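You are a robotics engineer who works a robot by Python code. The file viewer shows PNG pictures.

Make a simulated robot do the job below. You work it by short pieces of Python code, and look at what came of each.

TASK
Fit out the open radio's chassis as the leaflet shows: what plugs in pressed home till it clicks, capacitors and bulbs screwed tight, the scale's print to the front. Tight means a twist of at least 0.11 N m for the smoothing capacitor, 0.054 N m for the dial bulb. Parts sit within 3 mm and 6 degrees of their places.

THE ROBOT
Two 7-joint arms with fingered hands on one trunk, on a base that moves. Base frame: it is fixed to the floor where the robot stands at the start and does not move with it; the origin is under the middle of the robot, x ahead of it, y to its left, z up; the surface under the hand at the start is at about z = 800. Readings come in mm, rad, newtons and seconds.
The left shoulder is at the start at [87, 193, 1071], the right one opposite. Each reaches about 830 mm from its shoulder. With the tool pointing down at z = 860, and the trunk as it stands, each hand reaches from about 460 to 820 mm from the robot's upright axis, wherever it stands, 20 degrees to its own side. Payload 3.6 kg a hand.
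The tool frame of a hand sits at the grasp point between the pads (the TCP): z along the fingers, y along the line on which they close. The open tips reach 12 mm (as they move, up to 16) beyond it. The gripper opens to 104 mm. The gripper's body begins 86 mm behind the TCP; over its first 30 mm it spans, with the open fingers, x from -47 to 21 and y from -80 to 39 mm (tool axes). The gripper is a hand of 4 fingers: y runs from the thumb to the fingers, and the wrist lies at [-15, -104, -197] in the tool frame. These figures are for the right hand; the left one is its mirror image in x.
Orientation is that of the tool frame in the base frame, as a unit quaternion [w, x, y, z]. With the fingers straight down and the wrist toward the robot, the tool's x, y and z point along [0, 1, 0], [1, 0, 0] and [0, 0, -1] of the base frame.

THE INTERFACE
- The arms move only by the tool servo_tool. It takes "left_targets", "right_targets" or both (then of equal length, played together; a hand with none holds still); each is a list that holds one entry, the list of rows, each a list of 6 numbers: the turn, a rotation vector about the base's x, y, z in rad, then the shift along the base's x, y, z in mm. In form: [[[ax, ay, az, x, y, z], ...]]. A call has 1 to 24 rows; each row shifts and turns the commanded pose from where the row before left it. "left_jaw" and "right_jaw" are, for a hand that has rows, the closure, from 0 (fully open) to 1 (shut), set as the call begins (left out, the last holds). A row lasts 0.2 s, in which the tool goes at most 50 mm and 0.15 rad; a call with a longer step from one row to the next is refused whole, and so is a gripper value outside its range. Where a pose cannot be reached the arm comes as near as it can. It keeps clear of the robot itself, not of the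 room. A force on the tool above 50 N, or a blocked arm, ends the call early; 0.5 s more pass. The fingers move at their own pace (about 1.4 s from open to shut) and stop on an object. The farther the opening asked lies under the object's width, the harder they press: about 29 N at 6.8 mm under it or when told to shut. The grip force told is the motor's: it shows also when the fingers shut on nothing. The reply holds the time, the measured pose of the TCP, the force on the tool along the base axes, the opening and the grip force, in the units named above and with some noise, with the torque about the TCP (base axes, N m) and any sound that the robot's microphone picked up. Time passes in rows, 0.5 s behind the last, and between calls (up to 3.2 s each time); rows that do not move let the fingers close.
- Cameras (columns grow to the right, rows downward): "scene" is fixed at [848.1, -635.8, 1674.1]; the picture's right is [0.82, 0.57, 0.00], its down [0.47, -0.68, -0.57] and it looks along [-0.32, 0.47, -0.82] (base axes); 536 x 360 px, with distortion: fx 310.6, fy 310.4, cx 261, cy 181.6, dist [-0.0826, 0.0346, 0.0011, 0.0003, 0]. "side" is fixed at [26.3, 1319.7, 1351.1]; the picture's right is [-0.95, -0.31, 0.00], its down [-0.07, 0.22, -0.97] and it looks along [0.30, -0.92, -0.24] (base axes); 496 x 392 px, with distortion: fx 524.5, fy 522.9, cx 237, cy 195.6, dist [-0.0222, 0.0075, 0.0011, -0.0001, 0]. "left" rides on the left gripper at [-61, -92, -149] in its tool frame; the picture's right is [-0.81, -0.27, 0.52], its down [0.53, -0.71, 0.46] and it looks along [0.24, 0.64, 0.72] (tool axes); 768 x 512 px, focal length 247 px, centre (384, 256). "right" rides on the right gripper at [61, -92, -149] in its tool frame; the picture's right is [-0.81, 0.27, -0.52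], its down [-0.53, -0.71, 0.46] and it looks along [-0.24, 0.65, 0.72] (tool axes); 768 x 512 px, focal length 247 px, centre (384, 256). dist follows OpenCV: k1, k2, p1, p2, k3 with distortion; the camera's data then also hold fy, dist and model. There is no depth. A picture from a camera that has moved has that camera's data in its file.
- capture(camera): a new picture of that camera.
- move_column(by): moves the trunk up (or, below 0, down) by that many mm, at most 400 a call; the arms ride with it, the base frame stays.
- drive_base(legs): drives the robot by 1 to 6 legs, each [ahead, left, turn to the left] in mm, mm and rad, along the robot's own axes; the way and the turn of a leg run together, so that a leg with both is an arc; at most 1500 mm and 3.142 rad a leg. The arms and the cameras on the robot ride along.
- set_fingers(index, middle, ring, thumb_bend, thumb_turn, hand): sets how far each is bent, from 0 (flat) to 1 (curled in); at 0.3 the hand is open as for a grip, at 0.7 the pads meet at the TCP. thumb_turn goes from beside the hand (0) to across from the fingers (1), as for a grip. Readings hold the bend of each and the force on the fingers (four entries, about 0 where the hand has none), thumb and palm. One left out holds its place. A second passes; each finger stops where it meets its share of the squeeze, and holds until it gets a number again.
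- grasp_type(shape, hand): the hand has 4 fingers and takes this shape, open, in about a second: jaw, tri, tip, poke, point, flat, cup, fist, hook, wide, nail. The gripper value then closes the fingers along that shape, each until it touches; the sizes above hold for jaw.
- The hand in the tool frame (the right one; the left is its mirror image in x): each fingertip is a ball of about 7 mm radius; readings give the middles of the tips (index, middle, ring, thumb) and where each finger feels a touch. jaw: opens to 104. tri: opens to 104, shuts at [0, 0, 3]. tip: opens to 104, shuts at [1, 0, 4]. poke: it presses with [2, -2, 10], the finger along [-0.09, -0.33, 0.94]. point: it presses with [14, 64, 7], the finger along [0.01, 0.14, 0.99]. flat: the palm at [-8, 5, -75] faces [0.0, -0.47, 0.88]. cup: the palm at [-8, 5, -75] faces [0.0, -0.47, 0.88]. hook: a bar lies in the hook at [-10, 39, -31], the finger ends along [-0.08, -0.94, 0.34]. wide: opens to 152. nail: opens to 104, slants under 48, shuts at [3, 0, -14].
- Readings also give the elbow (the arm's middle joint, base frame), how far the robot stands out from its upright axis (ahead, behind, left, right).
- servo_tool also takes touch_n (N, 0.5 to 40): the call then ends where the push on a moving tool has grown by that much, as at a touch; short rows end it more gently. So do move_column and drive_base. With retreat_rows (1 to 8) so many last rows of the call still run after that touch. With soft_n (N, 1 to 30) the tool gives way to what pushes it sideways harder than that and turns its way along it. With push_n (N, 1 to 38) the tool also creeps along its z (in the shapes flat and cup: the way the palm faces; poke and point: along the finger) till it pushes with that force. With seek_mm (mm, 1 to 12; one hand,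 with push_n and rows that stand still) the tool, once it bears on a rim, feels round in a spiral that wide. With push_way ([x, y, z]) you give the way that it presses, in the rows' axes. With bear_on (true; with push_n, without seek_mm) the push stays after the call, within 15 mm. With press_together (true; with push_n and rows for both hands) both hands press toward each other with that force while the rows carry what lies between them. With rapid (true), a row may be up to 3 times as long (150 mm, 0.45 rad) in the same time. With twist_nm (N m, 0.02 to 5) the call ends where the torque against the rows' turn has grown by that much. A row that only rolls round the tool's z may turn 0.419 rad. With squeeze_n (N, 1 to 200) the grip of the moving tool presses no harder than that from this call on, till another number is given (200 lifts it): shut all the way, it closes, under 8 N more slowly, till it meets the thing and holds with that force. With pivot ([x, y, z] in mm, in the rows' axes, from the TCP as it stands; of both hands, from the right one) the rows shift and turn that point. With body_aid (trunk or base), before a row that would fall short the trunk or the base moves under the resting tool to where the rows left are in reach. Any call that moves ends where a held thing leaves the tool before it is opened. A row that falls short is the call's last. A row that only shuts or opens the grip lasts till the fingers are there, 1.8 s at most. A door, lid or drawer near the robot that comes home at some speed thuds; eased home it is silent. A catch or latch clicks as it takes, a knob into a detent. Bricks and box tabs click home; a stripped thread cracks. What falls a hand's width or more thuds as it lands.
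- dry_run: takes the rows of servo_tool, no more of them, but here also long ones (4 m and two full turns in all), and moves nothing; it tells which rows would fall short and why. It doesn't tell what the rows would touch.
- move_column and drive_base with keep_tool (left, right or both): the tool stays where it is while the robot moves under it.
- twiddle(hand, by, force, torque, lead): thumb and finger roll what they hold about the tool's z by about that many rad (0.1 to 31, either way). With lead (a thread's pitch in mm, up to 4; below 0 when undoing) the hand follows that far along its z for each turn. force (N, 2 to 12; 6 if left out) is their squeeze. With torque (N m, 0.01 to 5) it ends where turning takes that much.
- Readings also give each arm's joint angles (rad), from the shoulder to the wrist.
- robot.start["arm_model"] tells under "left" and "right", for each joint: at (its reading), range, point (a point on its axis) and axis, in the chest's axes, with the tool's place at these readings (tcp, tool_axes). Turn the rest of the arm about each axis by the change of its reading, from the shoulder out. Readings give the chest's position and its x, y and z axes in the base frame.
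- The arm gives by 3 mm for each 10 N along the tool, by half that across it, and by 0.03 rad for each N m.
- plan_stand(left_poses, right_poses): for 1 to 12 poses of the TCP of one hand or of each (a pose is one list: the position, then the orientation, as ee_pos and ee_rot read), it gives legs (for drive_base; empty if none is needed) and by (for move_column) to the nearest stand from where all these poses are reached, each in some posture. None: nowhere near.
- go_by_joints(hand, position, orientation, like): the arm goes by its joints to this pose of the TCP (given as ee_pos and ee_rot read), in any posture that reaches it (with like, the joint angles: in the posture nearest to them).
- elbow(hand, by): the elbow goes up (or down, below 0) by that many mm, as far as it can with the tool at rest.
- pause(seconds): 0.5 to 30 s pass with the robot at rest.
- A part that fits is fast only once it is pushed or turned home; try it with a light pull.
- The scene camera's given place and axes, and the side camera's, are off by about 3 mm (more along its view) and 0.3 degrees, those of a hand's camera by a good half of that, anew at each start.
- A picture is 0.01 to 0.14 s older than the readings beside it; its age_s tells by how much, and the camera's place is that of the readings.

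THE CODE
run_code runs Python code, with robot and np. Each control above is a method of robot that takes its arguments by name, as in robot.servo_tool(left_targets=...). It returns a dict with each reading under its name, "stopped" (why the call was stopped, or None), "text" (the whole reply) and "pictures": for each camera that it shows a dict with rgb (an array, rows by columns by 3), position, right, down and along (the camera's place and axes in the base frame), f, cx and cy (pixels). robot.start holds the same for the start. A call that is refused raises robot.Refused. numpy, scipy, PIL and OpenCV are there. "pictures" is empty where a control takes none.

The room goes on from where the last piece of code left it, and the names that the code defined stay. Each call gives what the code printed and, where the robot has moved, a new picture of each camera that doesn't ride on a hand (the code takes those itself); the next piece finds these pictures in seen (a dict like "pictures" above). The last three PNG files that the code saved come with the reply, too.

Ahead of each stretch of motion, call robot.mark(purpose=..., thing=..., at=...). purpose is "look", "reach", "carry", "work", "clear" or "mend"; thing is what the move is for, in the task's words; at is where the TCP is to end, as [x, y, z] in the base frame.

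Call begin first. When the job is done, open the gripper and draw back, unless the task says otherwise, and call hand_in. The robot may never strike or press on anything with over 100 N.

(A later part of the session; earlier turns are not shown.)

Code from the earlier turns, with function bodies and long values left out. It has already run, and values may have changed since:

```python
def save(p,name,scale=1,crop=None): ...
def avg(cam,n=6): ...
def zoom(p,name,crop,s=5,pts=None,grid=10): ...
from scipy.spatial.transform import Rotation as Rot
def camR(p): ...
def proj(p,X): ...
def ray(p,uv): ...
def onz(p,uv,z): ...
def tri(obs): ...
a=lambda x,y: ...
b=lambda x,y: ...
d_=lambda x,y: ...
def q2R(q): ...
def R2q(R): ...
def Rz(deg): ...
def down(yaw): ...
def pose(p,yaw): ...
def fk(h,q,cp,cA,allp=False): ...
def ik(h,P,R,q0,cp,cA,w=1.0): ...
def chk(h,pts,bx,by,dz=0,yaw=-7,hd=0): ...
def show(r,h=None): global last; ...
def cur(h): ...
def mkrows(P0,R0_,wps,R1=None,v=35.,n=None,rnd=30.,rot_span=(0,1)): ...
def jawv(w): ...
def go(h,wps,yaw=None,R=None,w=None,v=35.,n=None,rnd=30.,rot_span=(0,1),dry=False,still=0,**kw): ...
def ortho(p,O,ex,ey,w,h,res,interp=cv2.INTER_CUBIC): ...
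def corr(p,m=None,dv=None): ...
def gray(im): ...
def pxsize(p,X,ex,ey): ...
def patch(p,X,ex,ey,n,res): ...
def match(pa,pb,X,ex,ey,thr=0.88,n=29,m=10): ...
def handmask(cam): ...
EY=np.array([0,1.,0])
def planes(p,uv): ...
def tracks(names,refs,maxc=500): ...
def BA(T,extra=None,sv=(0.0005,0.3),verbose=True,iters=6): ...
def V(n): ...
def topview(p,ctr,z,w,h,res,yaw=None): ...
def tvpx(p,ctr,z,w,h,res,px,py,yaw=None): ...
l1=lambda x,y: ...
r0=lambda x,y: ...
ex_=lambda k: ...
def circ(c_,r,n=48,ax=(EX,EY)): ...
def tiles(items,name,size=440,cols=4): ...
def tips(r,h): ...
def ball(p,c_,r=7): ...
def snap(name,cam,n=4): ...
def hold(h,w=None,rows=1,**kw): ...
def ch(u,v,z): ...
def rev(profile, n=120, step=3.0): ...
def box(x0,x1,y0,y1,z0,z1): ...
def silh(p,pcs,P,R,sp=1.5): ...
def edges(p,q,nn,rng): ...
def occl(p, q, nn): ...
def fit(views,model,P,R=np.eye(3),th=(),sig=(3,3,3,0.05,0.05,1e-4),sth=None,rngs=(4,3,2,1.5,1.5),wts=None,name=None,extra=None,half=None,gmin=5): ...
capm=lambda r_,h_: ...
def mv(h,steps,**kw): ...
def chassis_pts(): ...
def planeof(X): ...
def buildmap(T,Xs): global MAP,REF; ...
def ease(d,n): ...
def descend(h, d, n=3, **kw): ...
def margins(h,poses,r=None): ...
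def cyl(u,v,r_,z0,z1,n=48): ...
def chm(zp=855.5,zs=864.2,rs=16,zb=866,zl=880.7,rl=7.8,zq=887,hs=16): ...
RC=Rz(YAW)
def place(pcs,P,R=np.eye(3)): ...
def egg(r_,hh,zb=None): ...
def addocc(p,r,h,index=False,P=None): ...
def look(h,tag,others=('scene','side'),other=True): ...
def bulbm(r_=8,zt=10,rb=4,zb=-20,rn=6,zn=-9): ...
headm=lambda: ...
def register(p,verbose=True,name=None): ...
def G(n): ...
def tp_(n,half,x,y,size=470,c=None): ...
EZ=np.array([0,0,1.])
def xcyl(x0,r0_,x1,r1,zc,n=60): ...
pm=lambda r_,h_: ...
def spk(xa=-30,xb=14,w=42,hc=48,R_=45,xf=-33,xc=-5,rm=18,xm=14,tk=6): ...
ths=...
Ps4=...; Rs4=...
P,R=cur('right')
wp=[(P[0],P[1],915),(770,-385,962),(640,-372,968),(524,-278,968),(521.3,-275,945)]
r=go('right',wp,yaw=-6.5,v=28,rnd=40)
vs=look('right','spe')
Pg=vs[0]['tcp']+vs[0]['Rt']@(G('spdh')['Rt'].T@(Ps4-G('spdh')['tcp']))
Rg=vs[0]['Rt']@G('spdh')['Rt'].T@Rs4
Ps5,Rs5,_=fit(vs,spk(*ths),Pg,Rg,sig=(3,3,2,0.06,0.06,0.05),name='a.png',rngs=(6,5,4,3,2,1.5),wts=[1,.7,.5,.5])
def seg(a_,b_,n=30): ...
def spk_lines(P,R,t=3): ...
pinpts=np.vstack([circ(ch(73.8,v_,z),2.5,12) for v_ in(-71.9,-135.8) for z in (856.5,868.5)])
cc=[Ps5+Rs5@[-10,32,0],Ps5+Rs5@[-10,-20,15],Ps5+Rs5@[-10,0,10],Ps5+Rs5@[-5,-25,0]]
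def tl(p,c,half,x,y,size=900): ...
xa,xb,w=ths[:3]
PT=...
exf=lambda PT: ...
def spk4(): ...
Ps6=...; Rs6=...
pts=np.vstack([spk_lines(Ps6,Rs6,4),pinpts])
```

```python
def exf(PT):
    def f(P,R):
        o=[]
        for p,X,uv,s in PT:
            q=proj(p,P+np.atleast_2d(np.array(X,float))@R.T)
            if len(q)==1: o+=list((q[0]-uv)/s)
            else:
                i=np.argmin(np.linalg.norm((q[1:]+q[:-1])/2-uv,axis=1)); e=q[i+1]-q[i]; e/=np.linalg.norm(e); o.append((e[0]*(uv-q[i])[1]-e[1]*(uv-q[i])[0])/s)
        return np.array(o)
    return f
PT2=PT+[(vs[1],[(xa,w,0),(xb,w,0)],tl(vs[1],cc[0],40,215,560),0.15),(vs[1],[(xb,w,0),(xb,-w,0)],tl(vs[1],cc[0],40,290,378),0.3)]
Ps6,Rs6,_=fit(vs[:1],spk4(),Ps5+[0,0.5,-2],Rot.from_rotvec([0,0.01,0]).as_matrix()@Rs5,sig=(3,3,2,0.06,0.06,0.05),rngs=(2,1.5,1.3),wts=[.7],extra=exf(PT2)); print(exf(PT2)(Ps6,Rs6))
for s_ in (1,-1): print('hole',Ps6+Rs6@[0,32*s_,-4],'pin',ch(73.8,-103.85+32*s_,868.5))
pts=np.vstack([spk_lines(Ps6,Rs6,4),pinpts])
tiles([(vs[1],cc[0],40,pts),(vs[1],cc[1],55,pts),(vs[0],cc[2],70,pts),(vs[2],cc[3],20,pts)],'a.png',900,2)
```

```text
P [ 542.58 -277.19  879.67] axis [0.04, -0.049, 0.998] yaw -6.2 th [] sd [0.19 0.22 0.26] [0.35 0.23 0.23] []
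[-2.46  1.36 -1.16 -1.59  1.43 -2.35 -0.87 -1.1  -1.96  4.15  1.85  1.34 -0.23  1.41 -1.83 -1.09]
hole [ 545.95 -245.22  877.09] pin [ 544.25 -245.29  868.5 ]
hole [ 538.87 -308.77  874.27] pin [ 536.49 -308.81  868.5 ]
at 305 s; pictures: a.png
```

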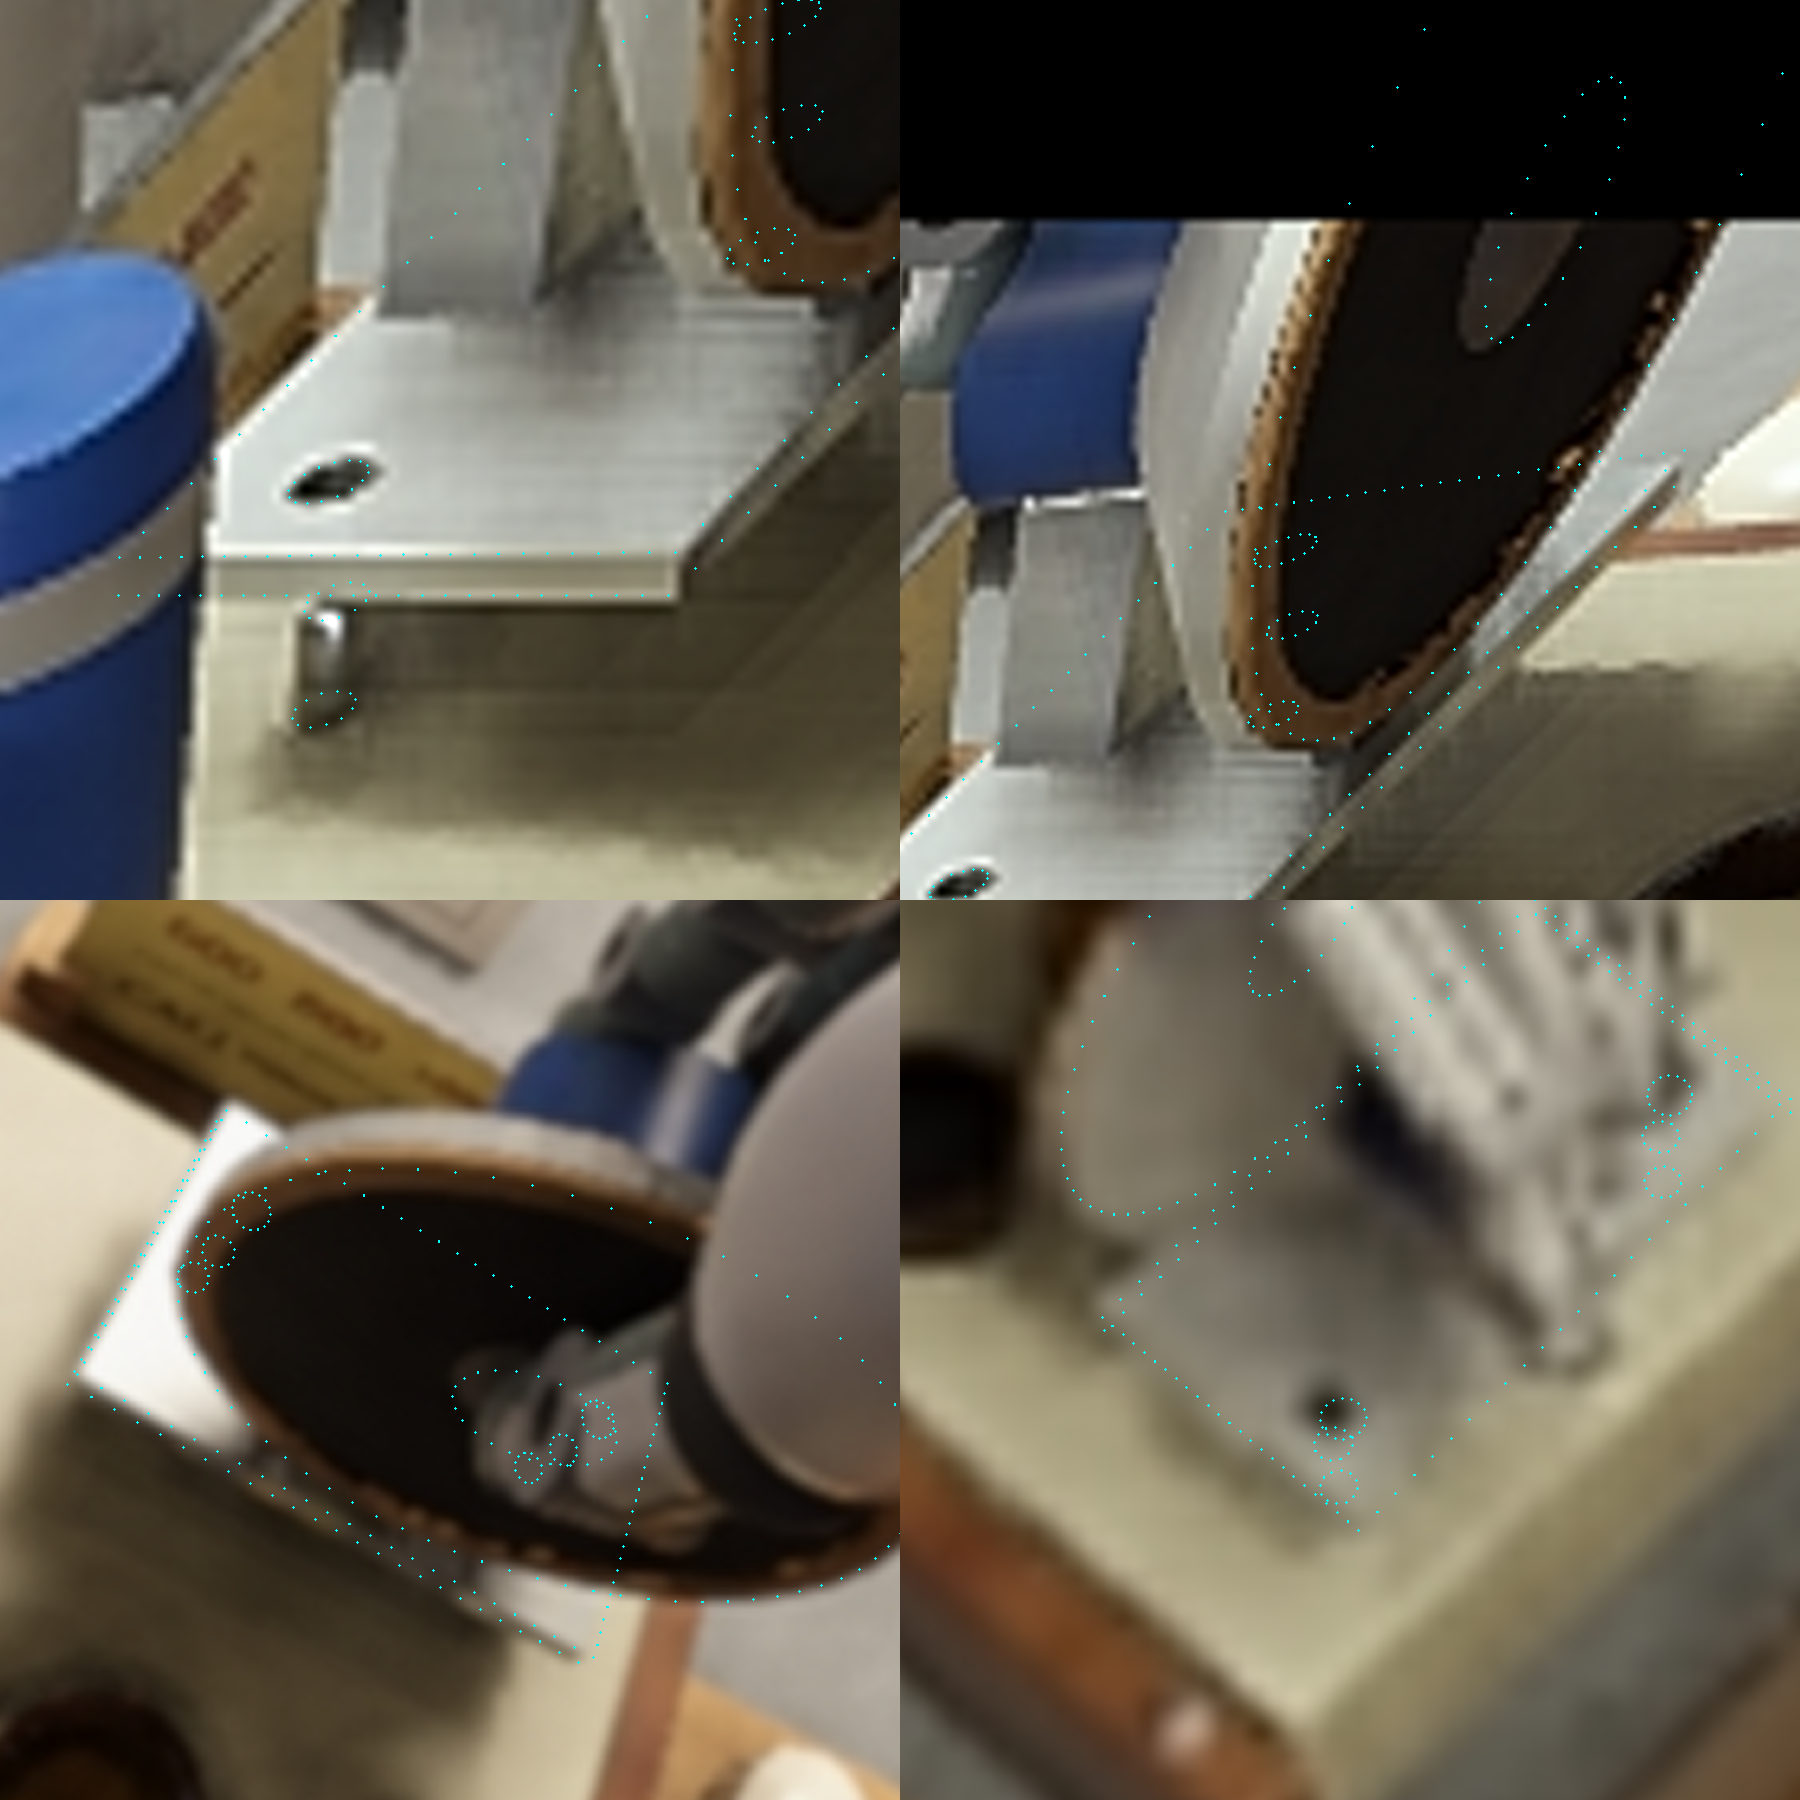

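```python
rv=np.array([-0.049,-0.04,-0.011]); piv=(Ps6+[0,0,-4]-vs[0]['tcp'])
r=mv('right',[np.r_[rv*0.4,-0.6,0,-0.5],np.r_[rv*0.4,-0.6,0,-1.2],np.r_[rv*0.2,0,0,-1.5],(0,0,-1.3)],pivot=[float(x) for x in piv]); print(r['right_fingertips'])
v0=vs[0]; inP=v0['Rt'].T@(Ps6-v0['tcp']); inR=v0['Rt'].T@Rs6
vs=look('right','spf',others=('scene',))
Pg=vs[0]['tcp']+vs[0]['Rt']@inP; Rg=vs[0]['Rt']@inR; print('pred',Pg,Rg[:,2])
Ps7,Rs7,_=fit(vs[:1],spk4(),Pg,Rg,sig=(.5,.5,.5,0.01,0.01,0.01),rngs=(2,1.5,1.3),wts=[.7])
for s_ in (1,-1): print('hole',Ps7+Rs7@[0,32*s_,-4],'pin',ch(73.8,-103.85+32*s_,868.5))
pts=np.vstack([spk_lines(Ps7,Rs7,4),pinpts])
cc=[Ps7+Rs7@[-10,32,0],Ps7+Rs7@[-10,-20,15],Ps7+Rs7@[-10,0,10],Ps7+Rs7@[-5,-25,0]]
tiles([(vs[1],cc[0],40,pts),(vs[1],cc[1],55,pts),(vs[0],cc[2],70,pts),(vs[2],cc[3],20,pts)],'a.png',900,2)
```

```text
right pos [517.9, -273.4, 937.7] yaw -7.0 z [0.044, -0.047, -0.998] F [0.5, 0.0, -3.8] M [0.02, 0.0, 0.0] w 40.2 g 14.6 ff [6.2, 8.4, 0.1, 0.0, 14.7, 0.0]
t 305.5 stopped: None | right joints allow a turn about the tool's z of: [5.061, -1.047]
[[10.1, 37.7, 6.6], [-14.3, 39.7, 11.1], [-27.2, 60.0, 0.6], [-1.0, -16.5, 4.3]]
reg right TCP true [ 517.71 -271.84  938.94] d [-0.19  1.56  1.24] toolz [0.041, -0.047, -0.998] yaw -7.1
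pred [ 540.84 -276.79  876.21] [-0. -0.  1.]
P [ 541.33 -277.15  876.49] axis [-0.005, -0.007, 1.0] yaw -7.1 th [] sd [0.37 0.25 0.44] [0.4  0.31 0.37] []
hole [ 545.3  -245.37  872.74] pin [ 544.25 -245.29  868.5 ]
hole [ 537.39 -308.88  872.24] pin [ 536.49 -308.81  868.5 ]
at 306 s; pictures: scene, side, a.png
```

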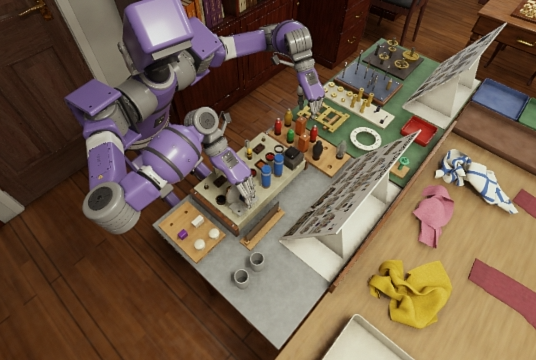

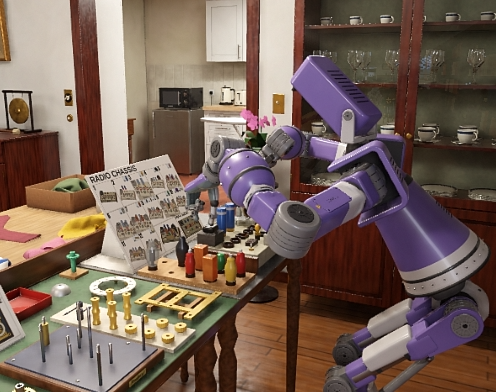

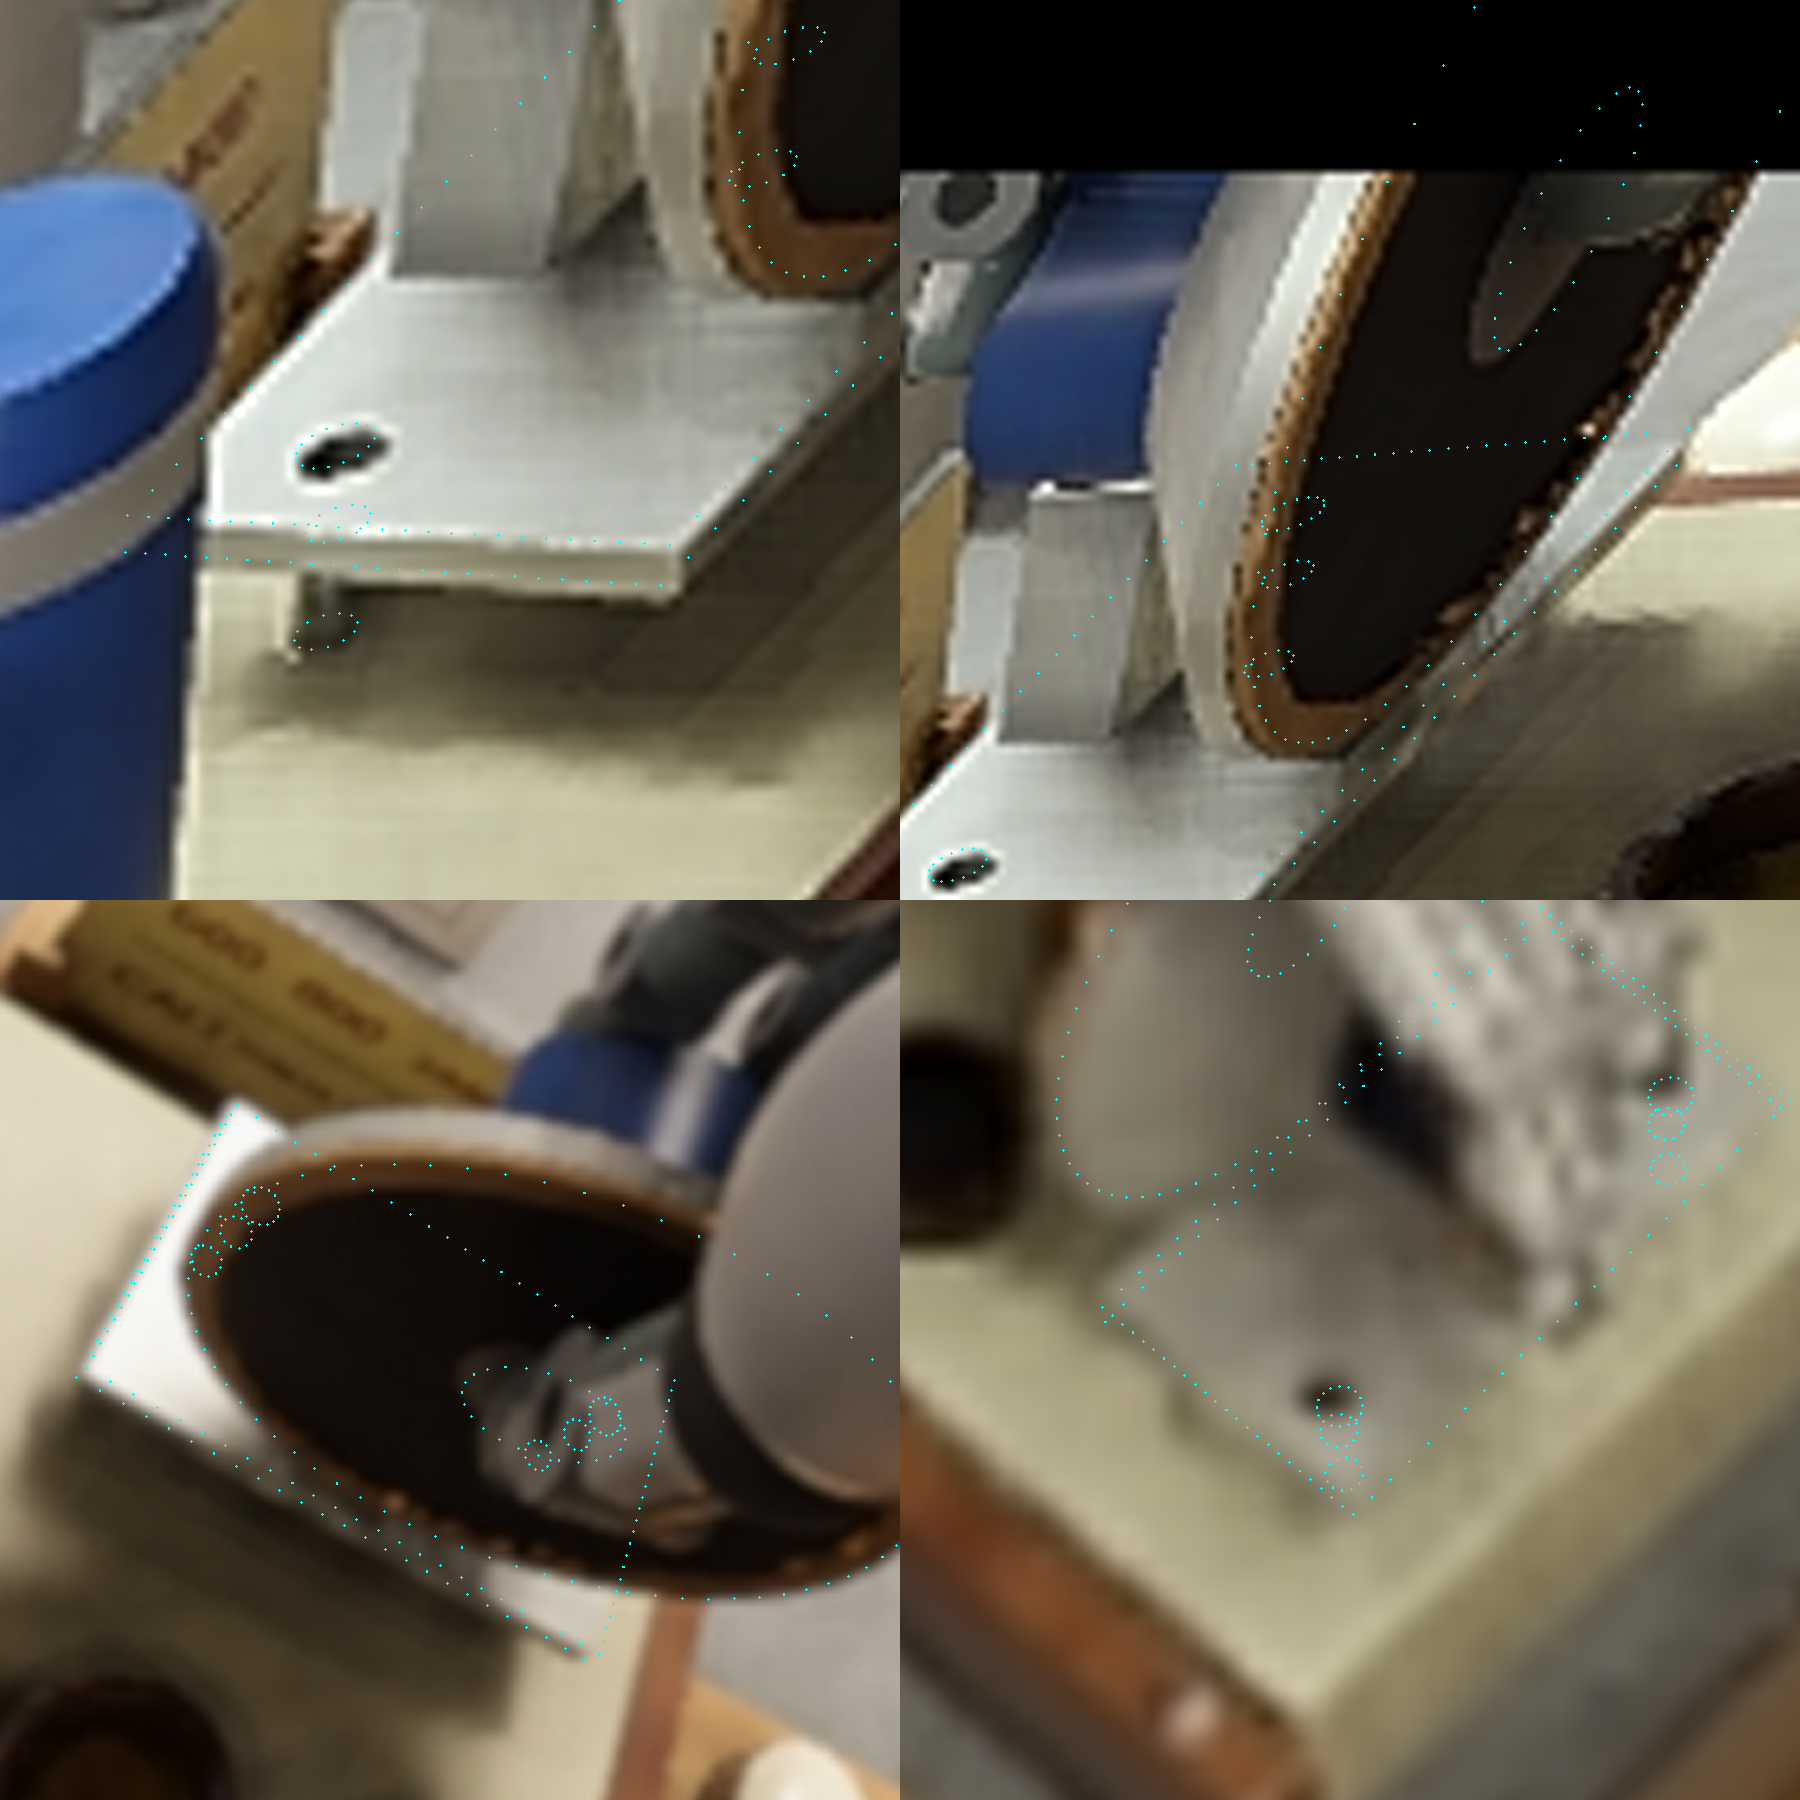

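```python
r=mv('right',[(-0.4,0,-1.5)]+[(0,0,-1.8)]*11,touch_n=6); print(r['right_fingertips'])
def spcheck(tag,half=None):
    global vs,Ps7,Rs7
    vs=look('right',tag,others=('scene',))
    Pg=vs[0]['tcp']+vs[0]['Rt']@inP; Rg=vs[0]['Rt']@inR; print('pred',Pg,Rg[:,2])
    Ps7,Rs7,_=fit(vs[:1],spk4(),Pg,Rg,sig=(1,1,1,0.03,0.03,0.02),rngs=(3,2,1.5,1.3),wts=[.7])
    goal=ch(73.8,-103.85,860.5); pts=np.vstack([spk_lines(goal,RC,4),pinpts])
    cc=[goal+[-10,32,0],goal+[-10,-20,15],goal+[-10,0,10],goal+[-5,-25,0]]
    tiles([(vs[1],cc[0],40,pts),(vs[1],cc[1],55,pts),(vs[0],cc[2],70,pts),(vs[2],cc[3],20,pts)],'a.png',800,2)
spcheck('spg')
```

```text
right pos [517.9, -272.0, 922.3] yaw -7.0 z [0.043, -0.045, -0.998] F [-0.2, 0.1, -1.5] M [-0.03, -0.02, -0.02] w 40.1 g 15.8 ff [6.8, 8.7, 0.0, 0.0, 15.2, 0.0]
t 308.4 stopped: stopped in row 12 (right hand): the force on the tool changed by as much as was asked; the commanded pose now lies on the row's line, as far along as the tool got | right joints allow a turn about the tool's z of: [5.061, -1.047] / stopped in row 12 (right hand): the force on the tool changed by as much as was asked; the commanded pose now lies on the row's line, as far along as the tool got
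[[9.8, 38.4, 7.7], [-14.3, 39.7, 11.1], [-27.2, 60.0, 0.6], [-0.7, -14.8, 4.6]]
reg right TCP true [ 517.74 -271.39  923.62] d [-0.16  0.61  1.32] toolz [0.04, -0.047, -0.998] yaw -7.0
pred [ 540.79 -276.35  860.87] [-0. -0.  1.]
P [ 541.87 -277.88  861.39] axis [-0.005, 0.009, 1.0] yaw -7.0 th [] sd [0.38 0.4  0.82] [0.61 0.4  0.37] []
at 308 s; pictures: scene, side, a.png
```

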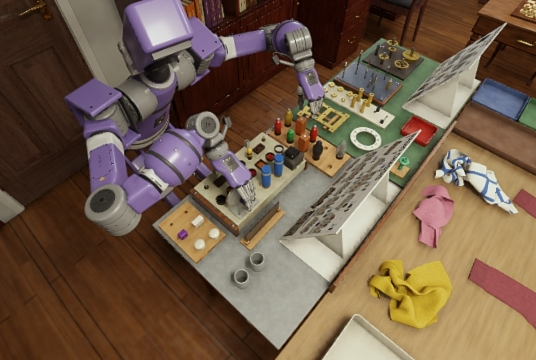

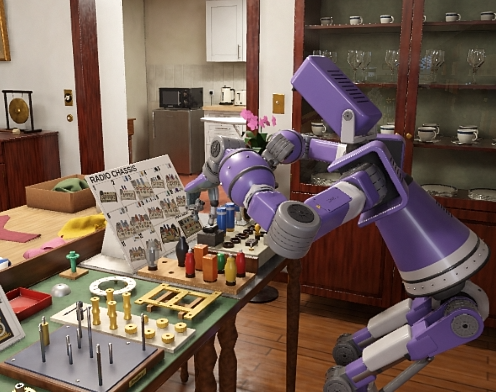

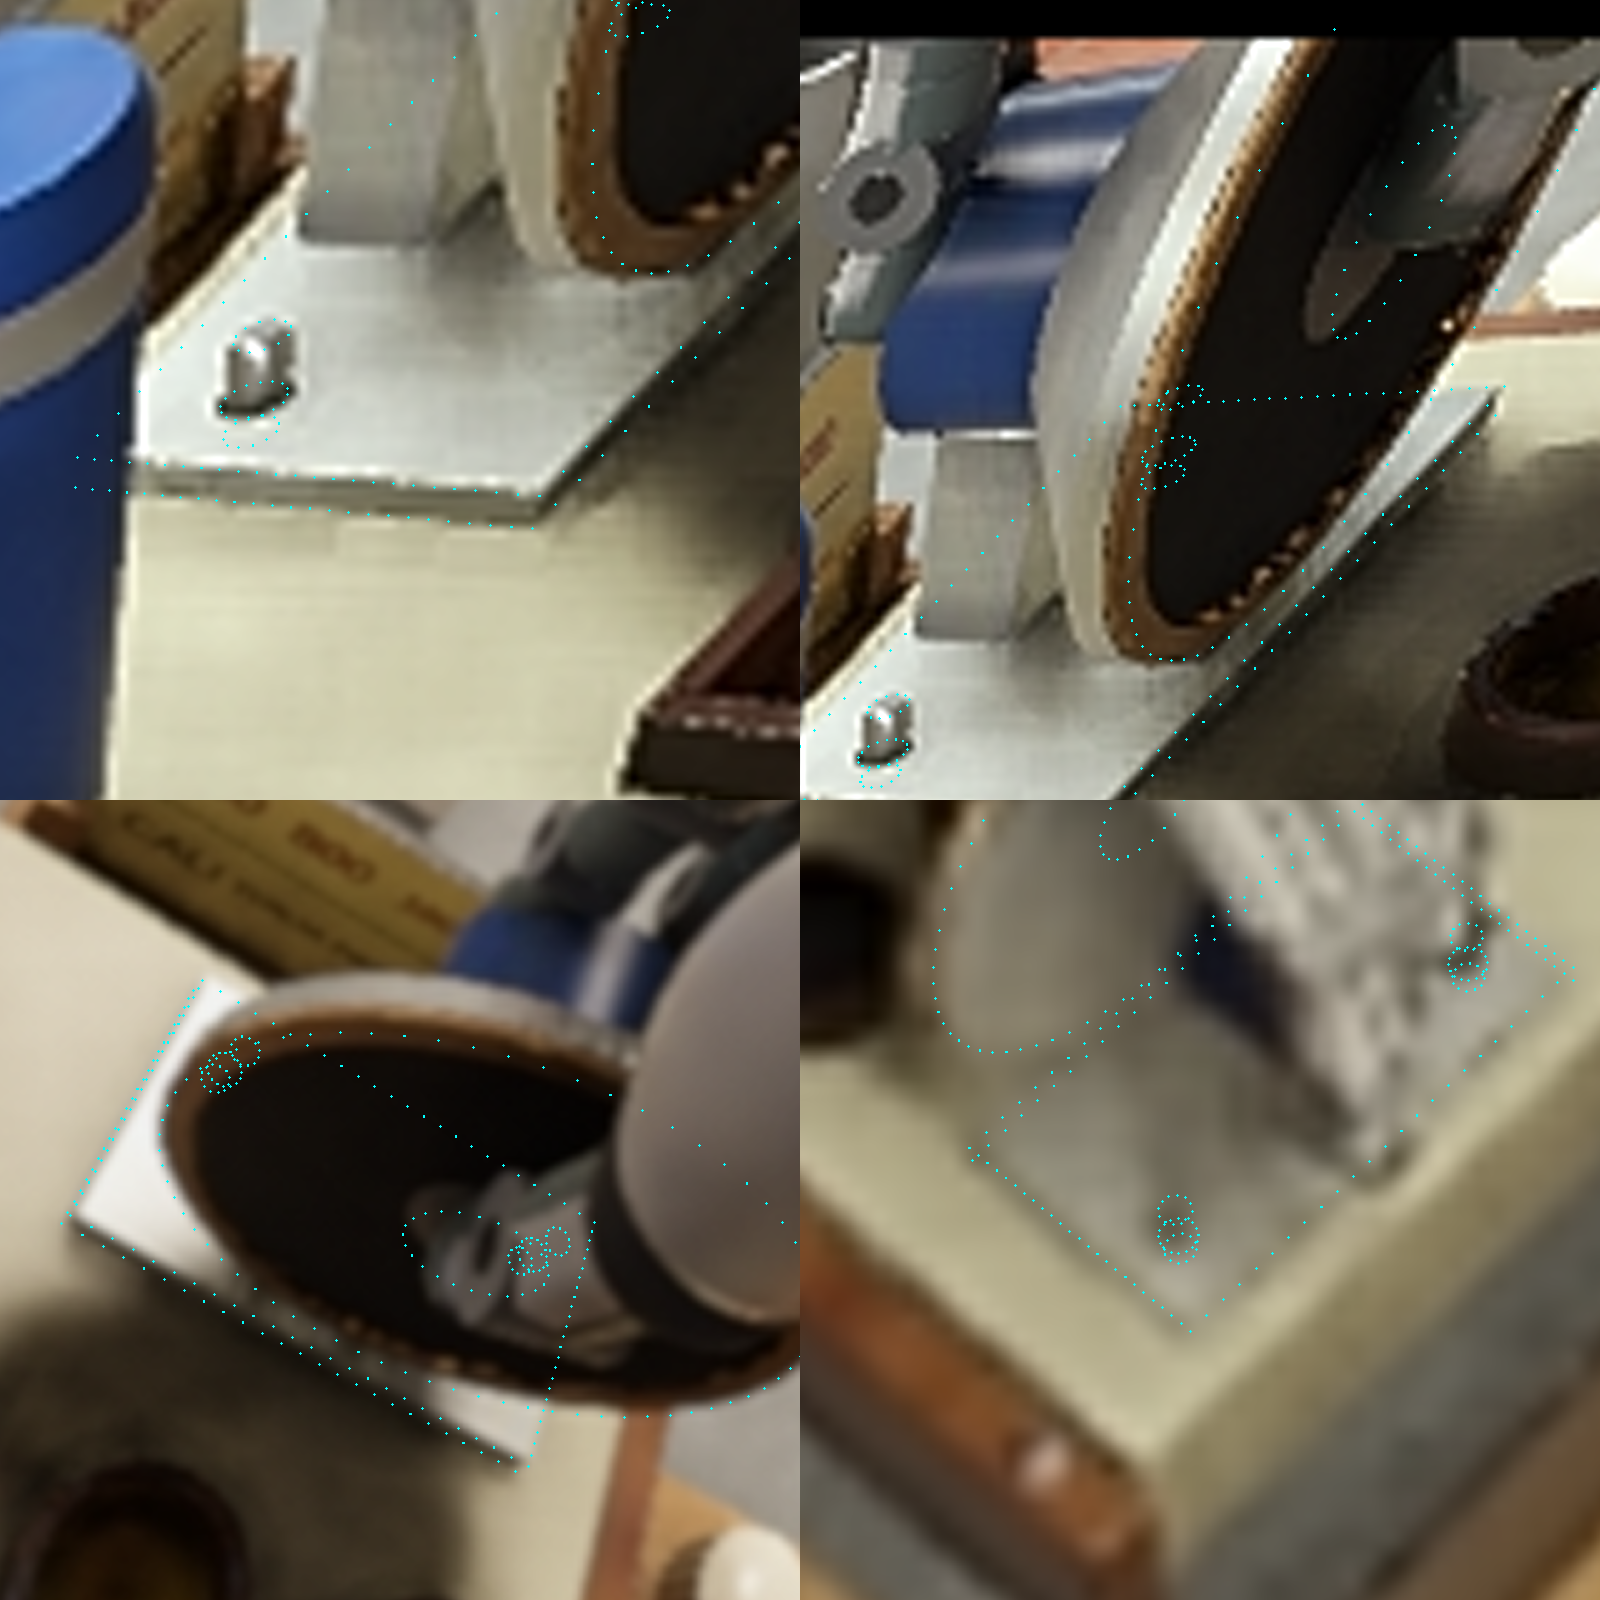

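```python
robot.mark(purpose='work',thing='loudspeaker',at=[518,-272,919])
r=mv('right',[(0,0,0)]*8,push_n=15,push_way=[0,0,-1]); print(r['right_fingertips'])
spcheck('sph')
```

```text
right pos [517.1, -272.1, 921.7] yaw -7.2 z [0.051, -0.049, -0.998] F [-1.7, -1.3, 12.0] M [0.0, -0.07, -0.01] w 40.1 g 16.8 ff [6.9, 8.8, 0.0, 0.0, 17.1, 0.0]
t 310.1 stopped: None | right joints allow a turn about the tool's z of: [5.061, -1.047]
[[9.8, 38.4, 7.7], [-14.3, 39.7, 11.1], [-27.2, 60.0, 0.6], [-2.3, -15.7, 4.3]]
reg right TCP true [ 517.69 -270.97  921.88] d [0.59 1.13 0.18] toolz [0.049, -0.05, -0.998] yaw -7.2
pred [ 541.31 -276.17  859.35] [-0.01 -0.    1.  ]
P [ 542.35 -278.11  860.18] axis [0.001, 0.007, 1.0] yaw -7.1 th [] sd [0.38 0.41 0.84] [0.61 0.4  0.37] []
at 310 s; pictures: scene, side, a.png
```

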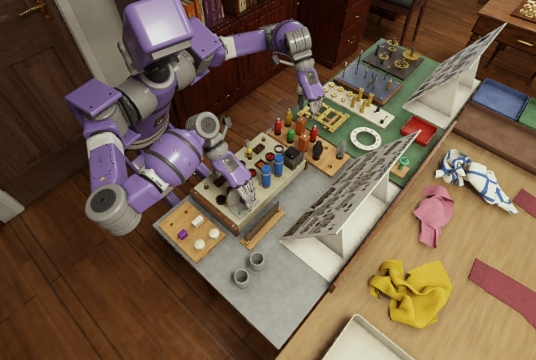

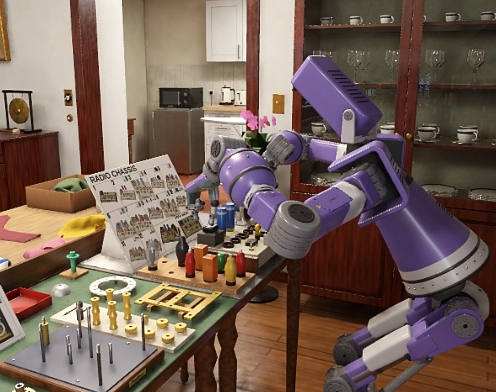

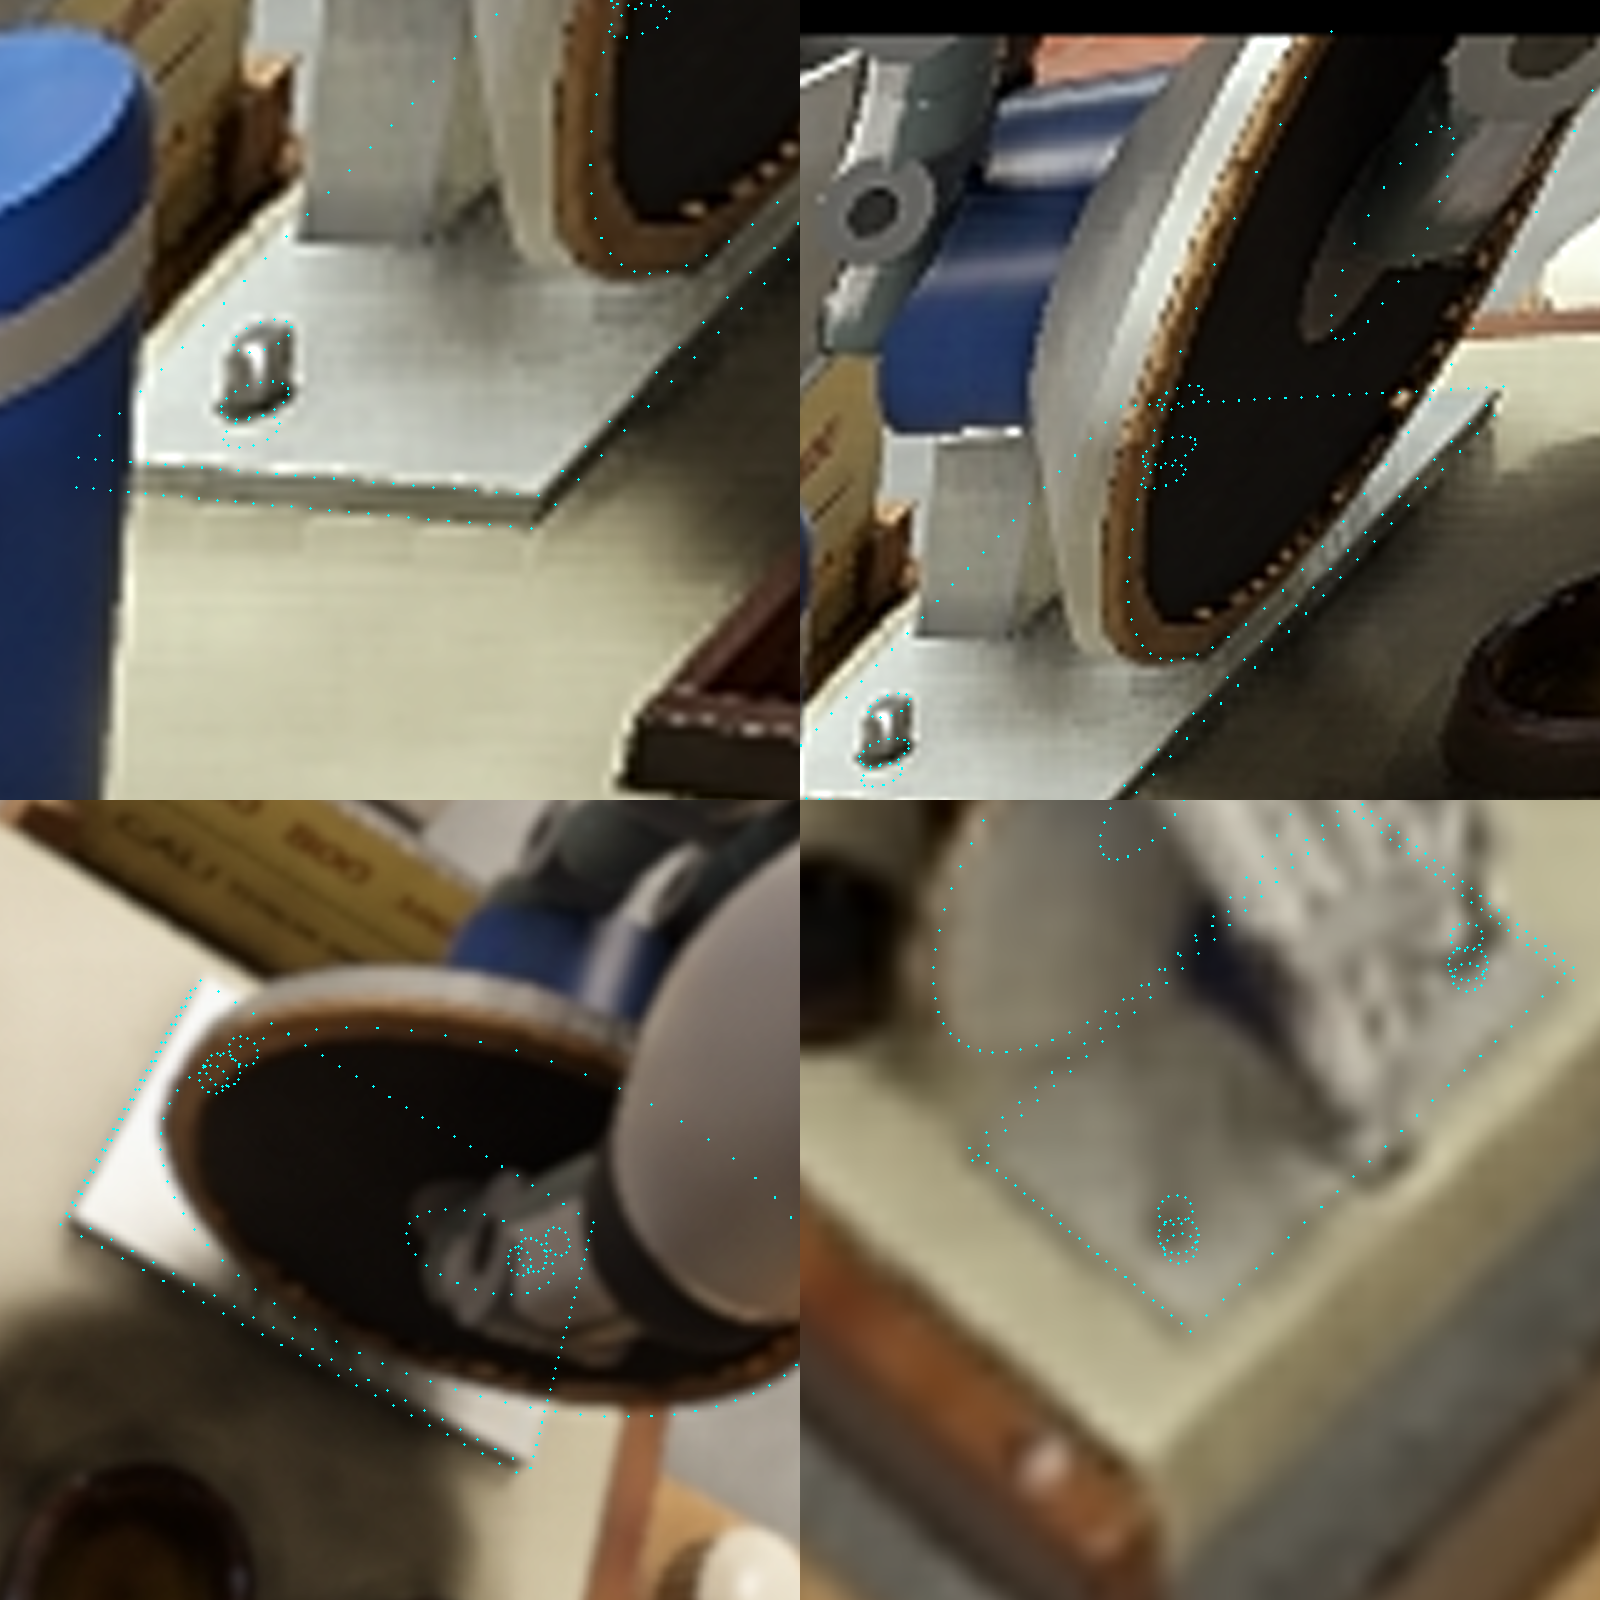

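```python
r=mv('right',[(0,0,0)]*6,push_n=24,push_way=[0,0,-1]); print(r['right_fingertips'])
spcheck('spi')
```

```text
right pos [518.4, -272.0, 909.5] yaw -7.1 z [0.054, -0.049, -0.997] F [3.7, 0.9, 10.0] M [-0.05, -0.04, 0.03] w 42.2 g 14.8 ff [9.5, 7.5, 0.1, 0.1, 12.7, 0.0]
t 311.9 stopped: None | right joints allow a turn about the tool's z of: [5.061, -1.047]
[[9.8, 38.4, 7.7], [-13.7, 38.5, 10.8], [-27.2, 60.0, 0.6], [-1.3, -18.1, 4.8]]
reg right TCP true [ 519.28 -271.11  910.01] d [0.88 0.89 0.51] toolz [0.051, -0.05, -0.997] yaw -7.2
pred [ 543.04 -276.28  847.54] [-0.01  0.    1.  ]
P [ 543.11 -276.53  847.68] axis [0.001, -0.012, 1.0] yaw -6.7 th [] sd [0.93 0.87 0.97] [1.15 0.72 0.82] []
at 312 s; pictures: scene, side, a.png
```

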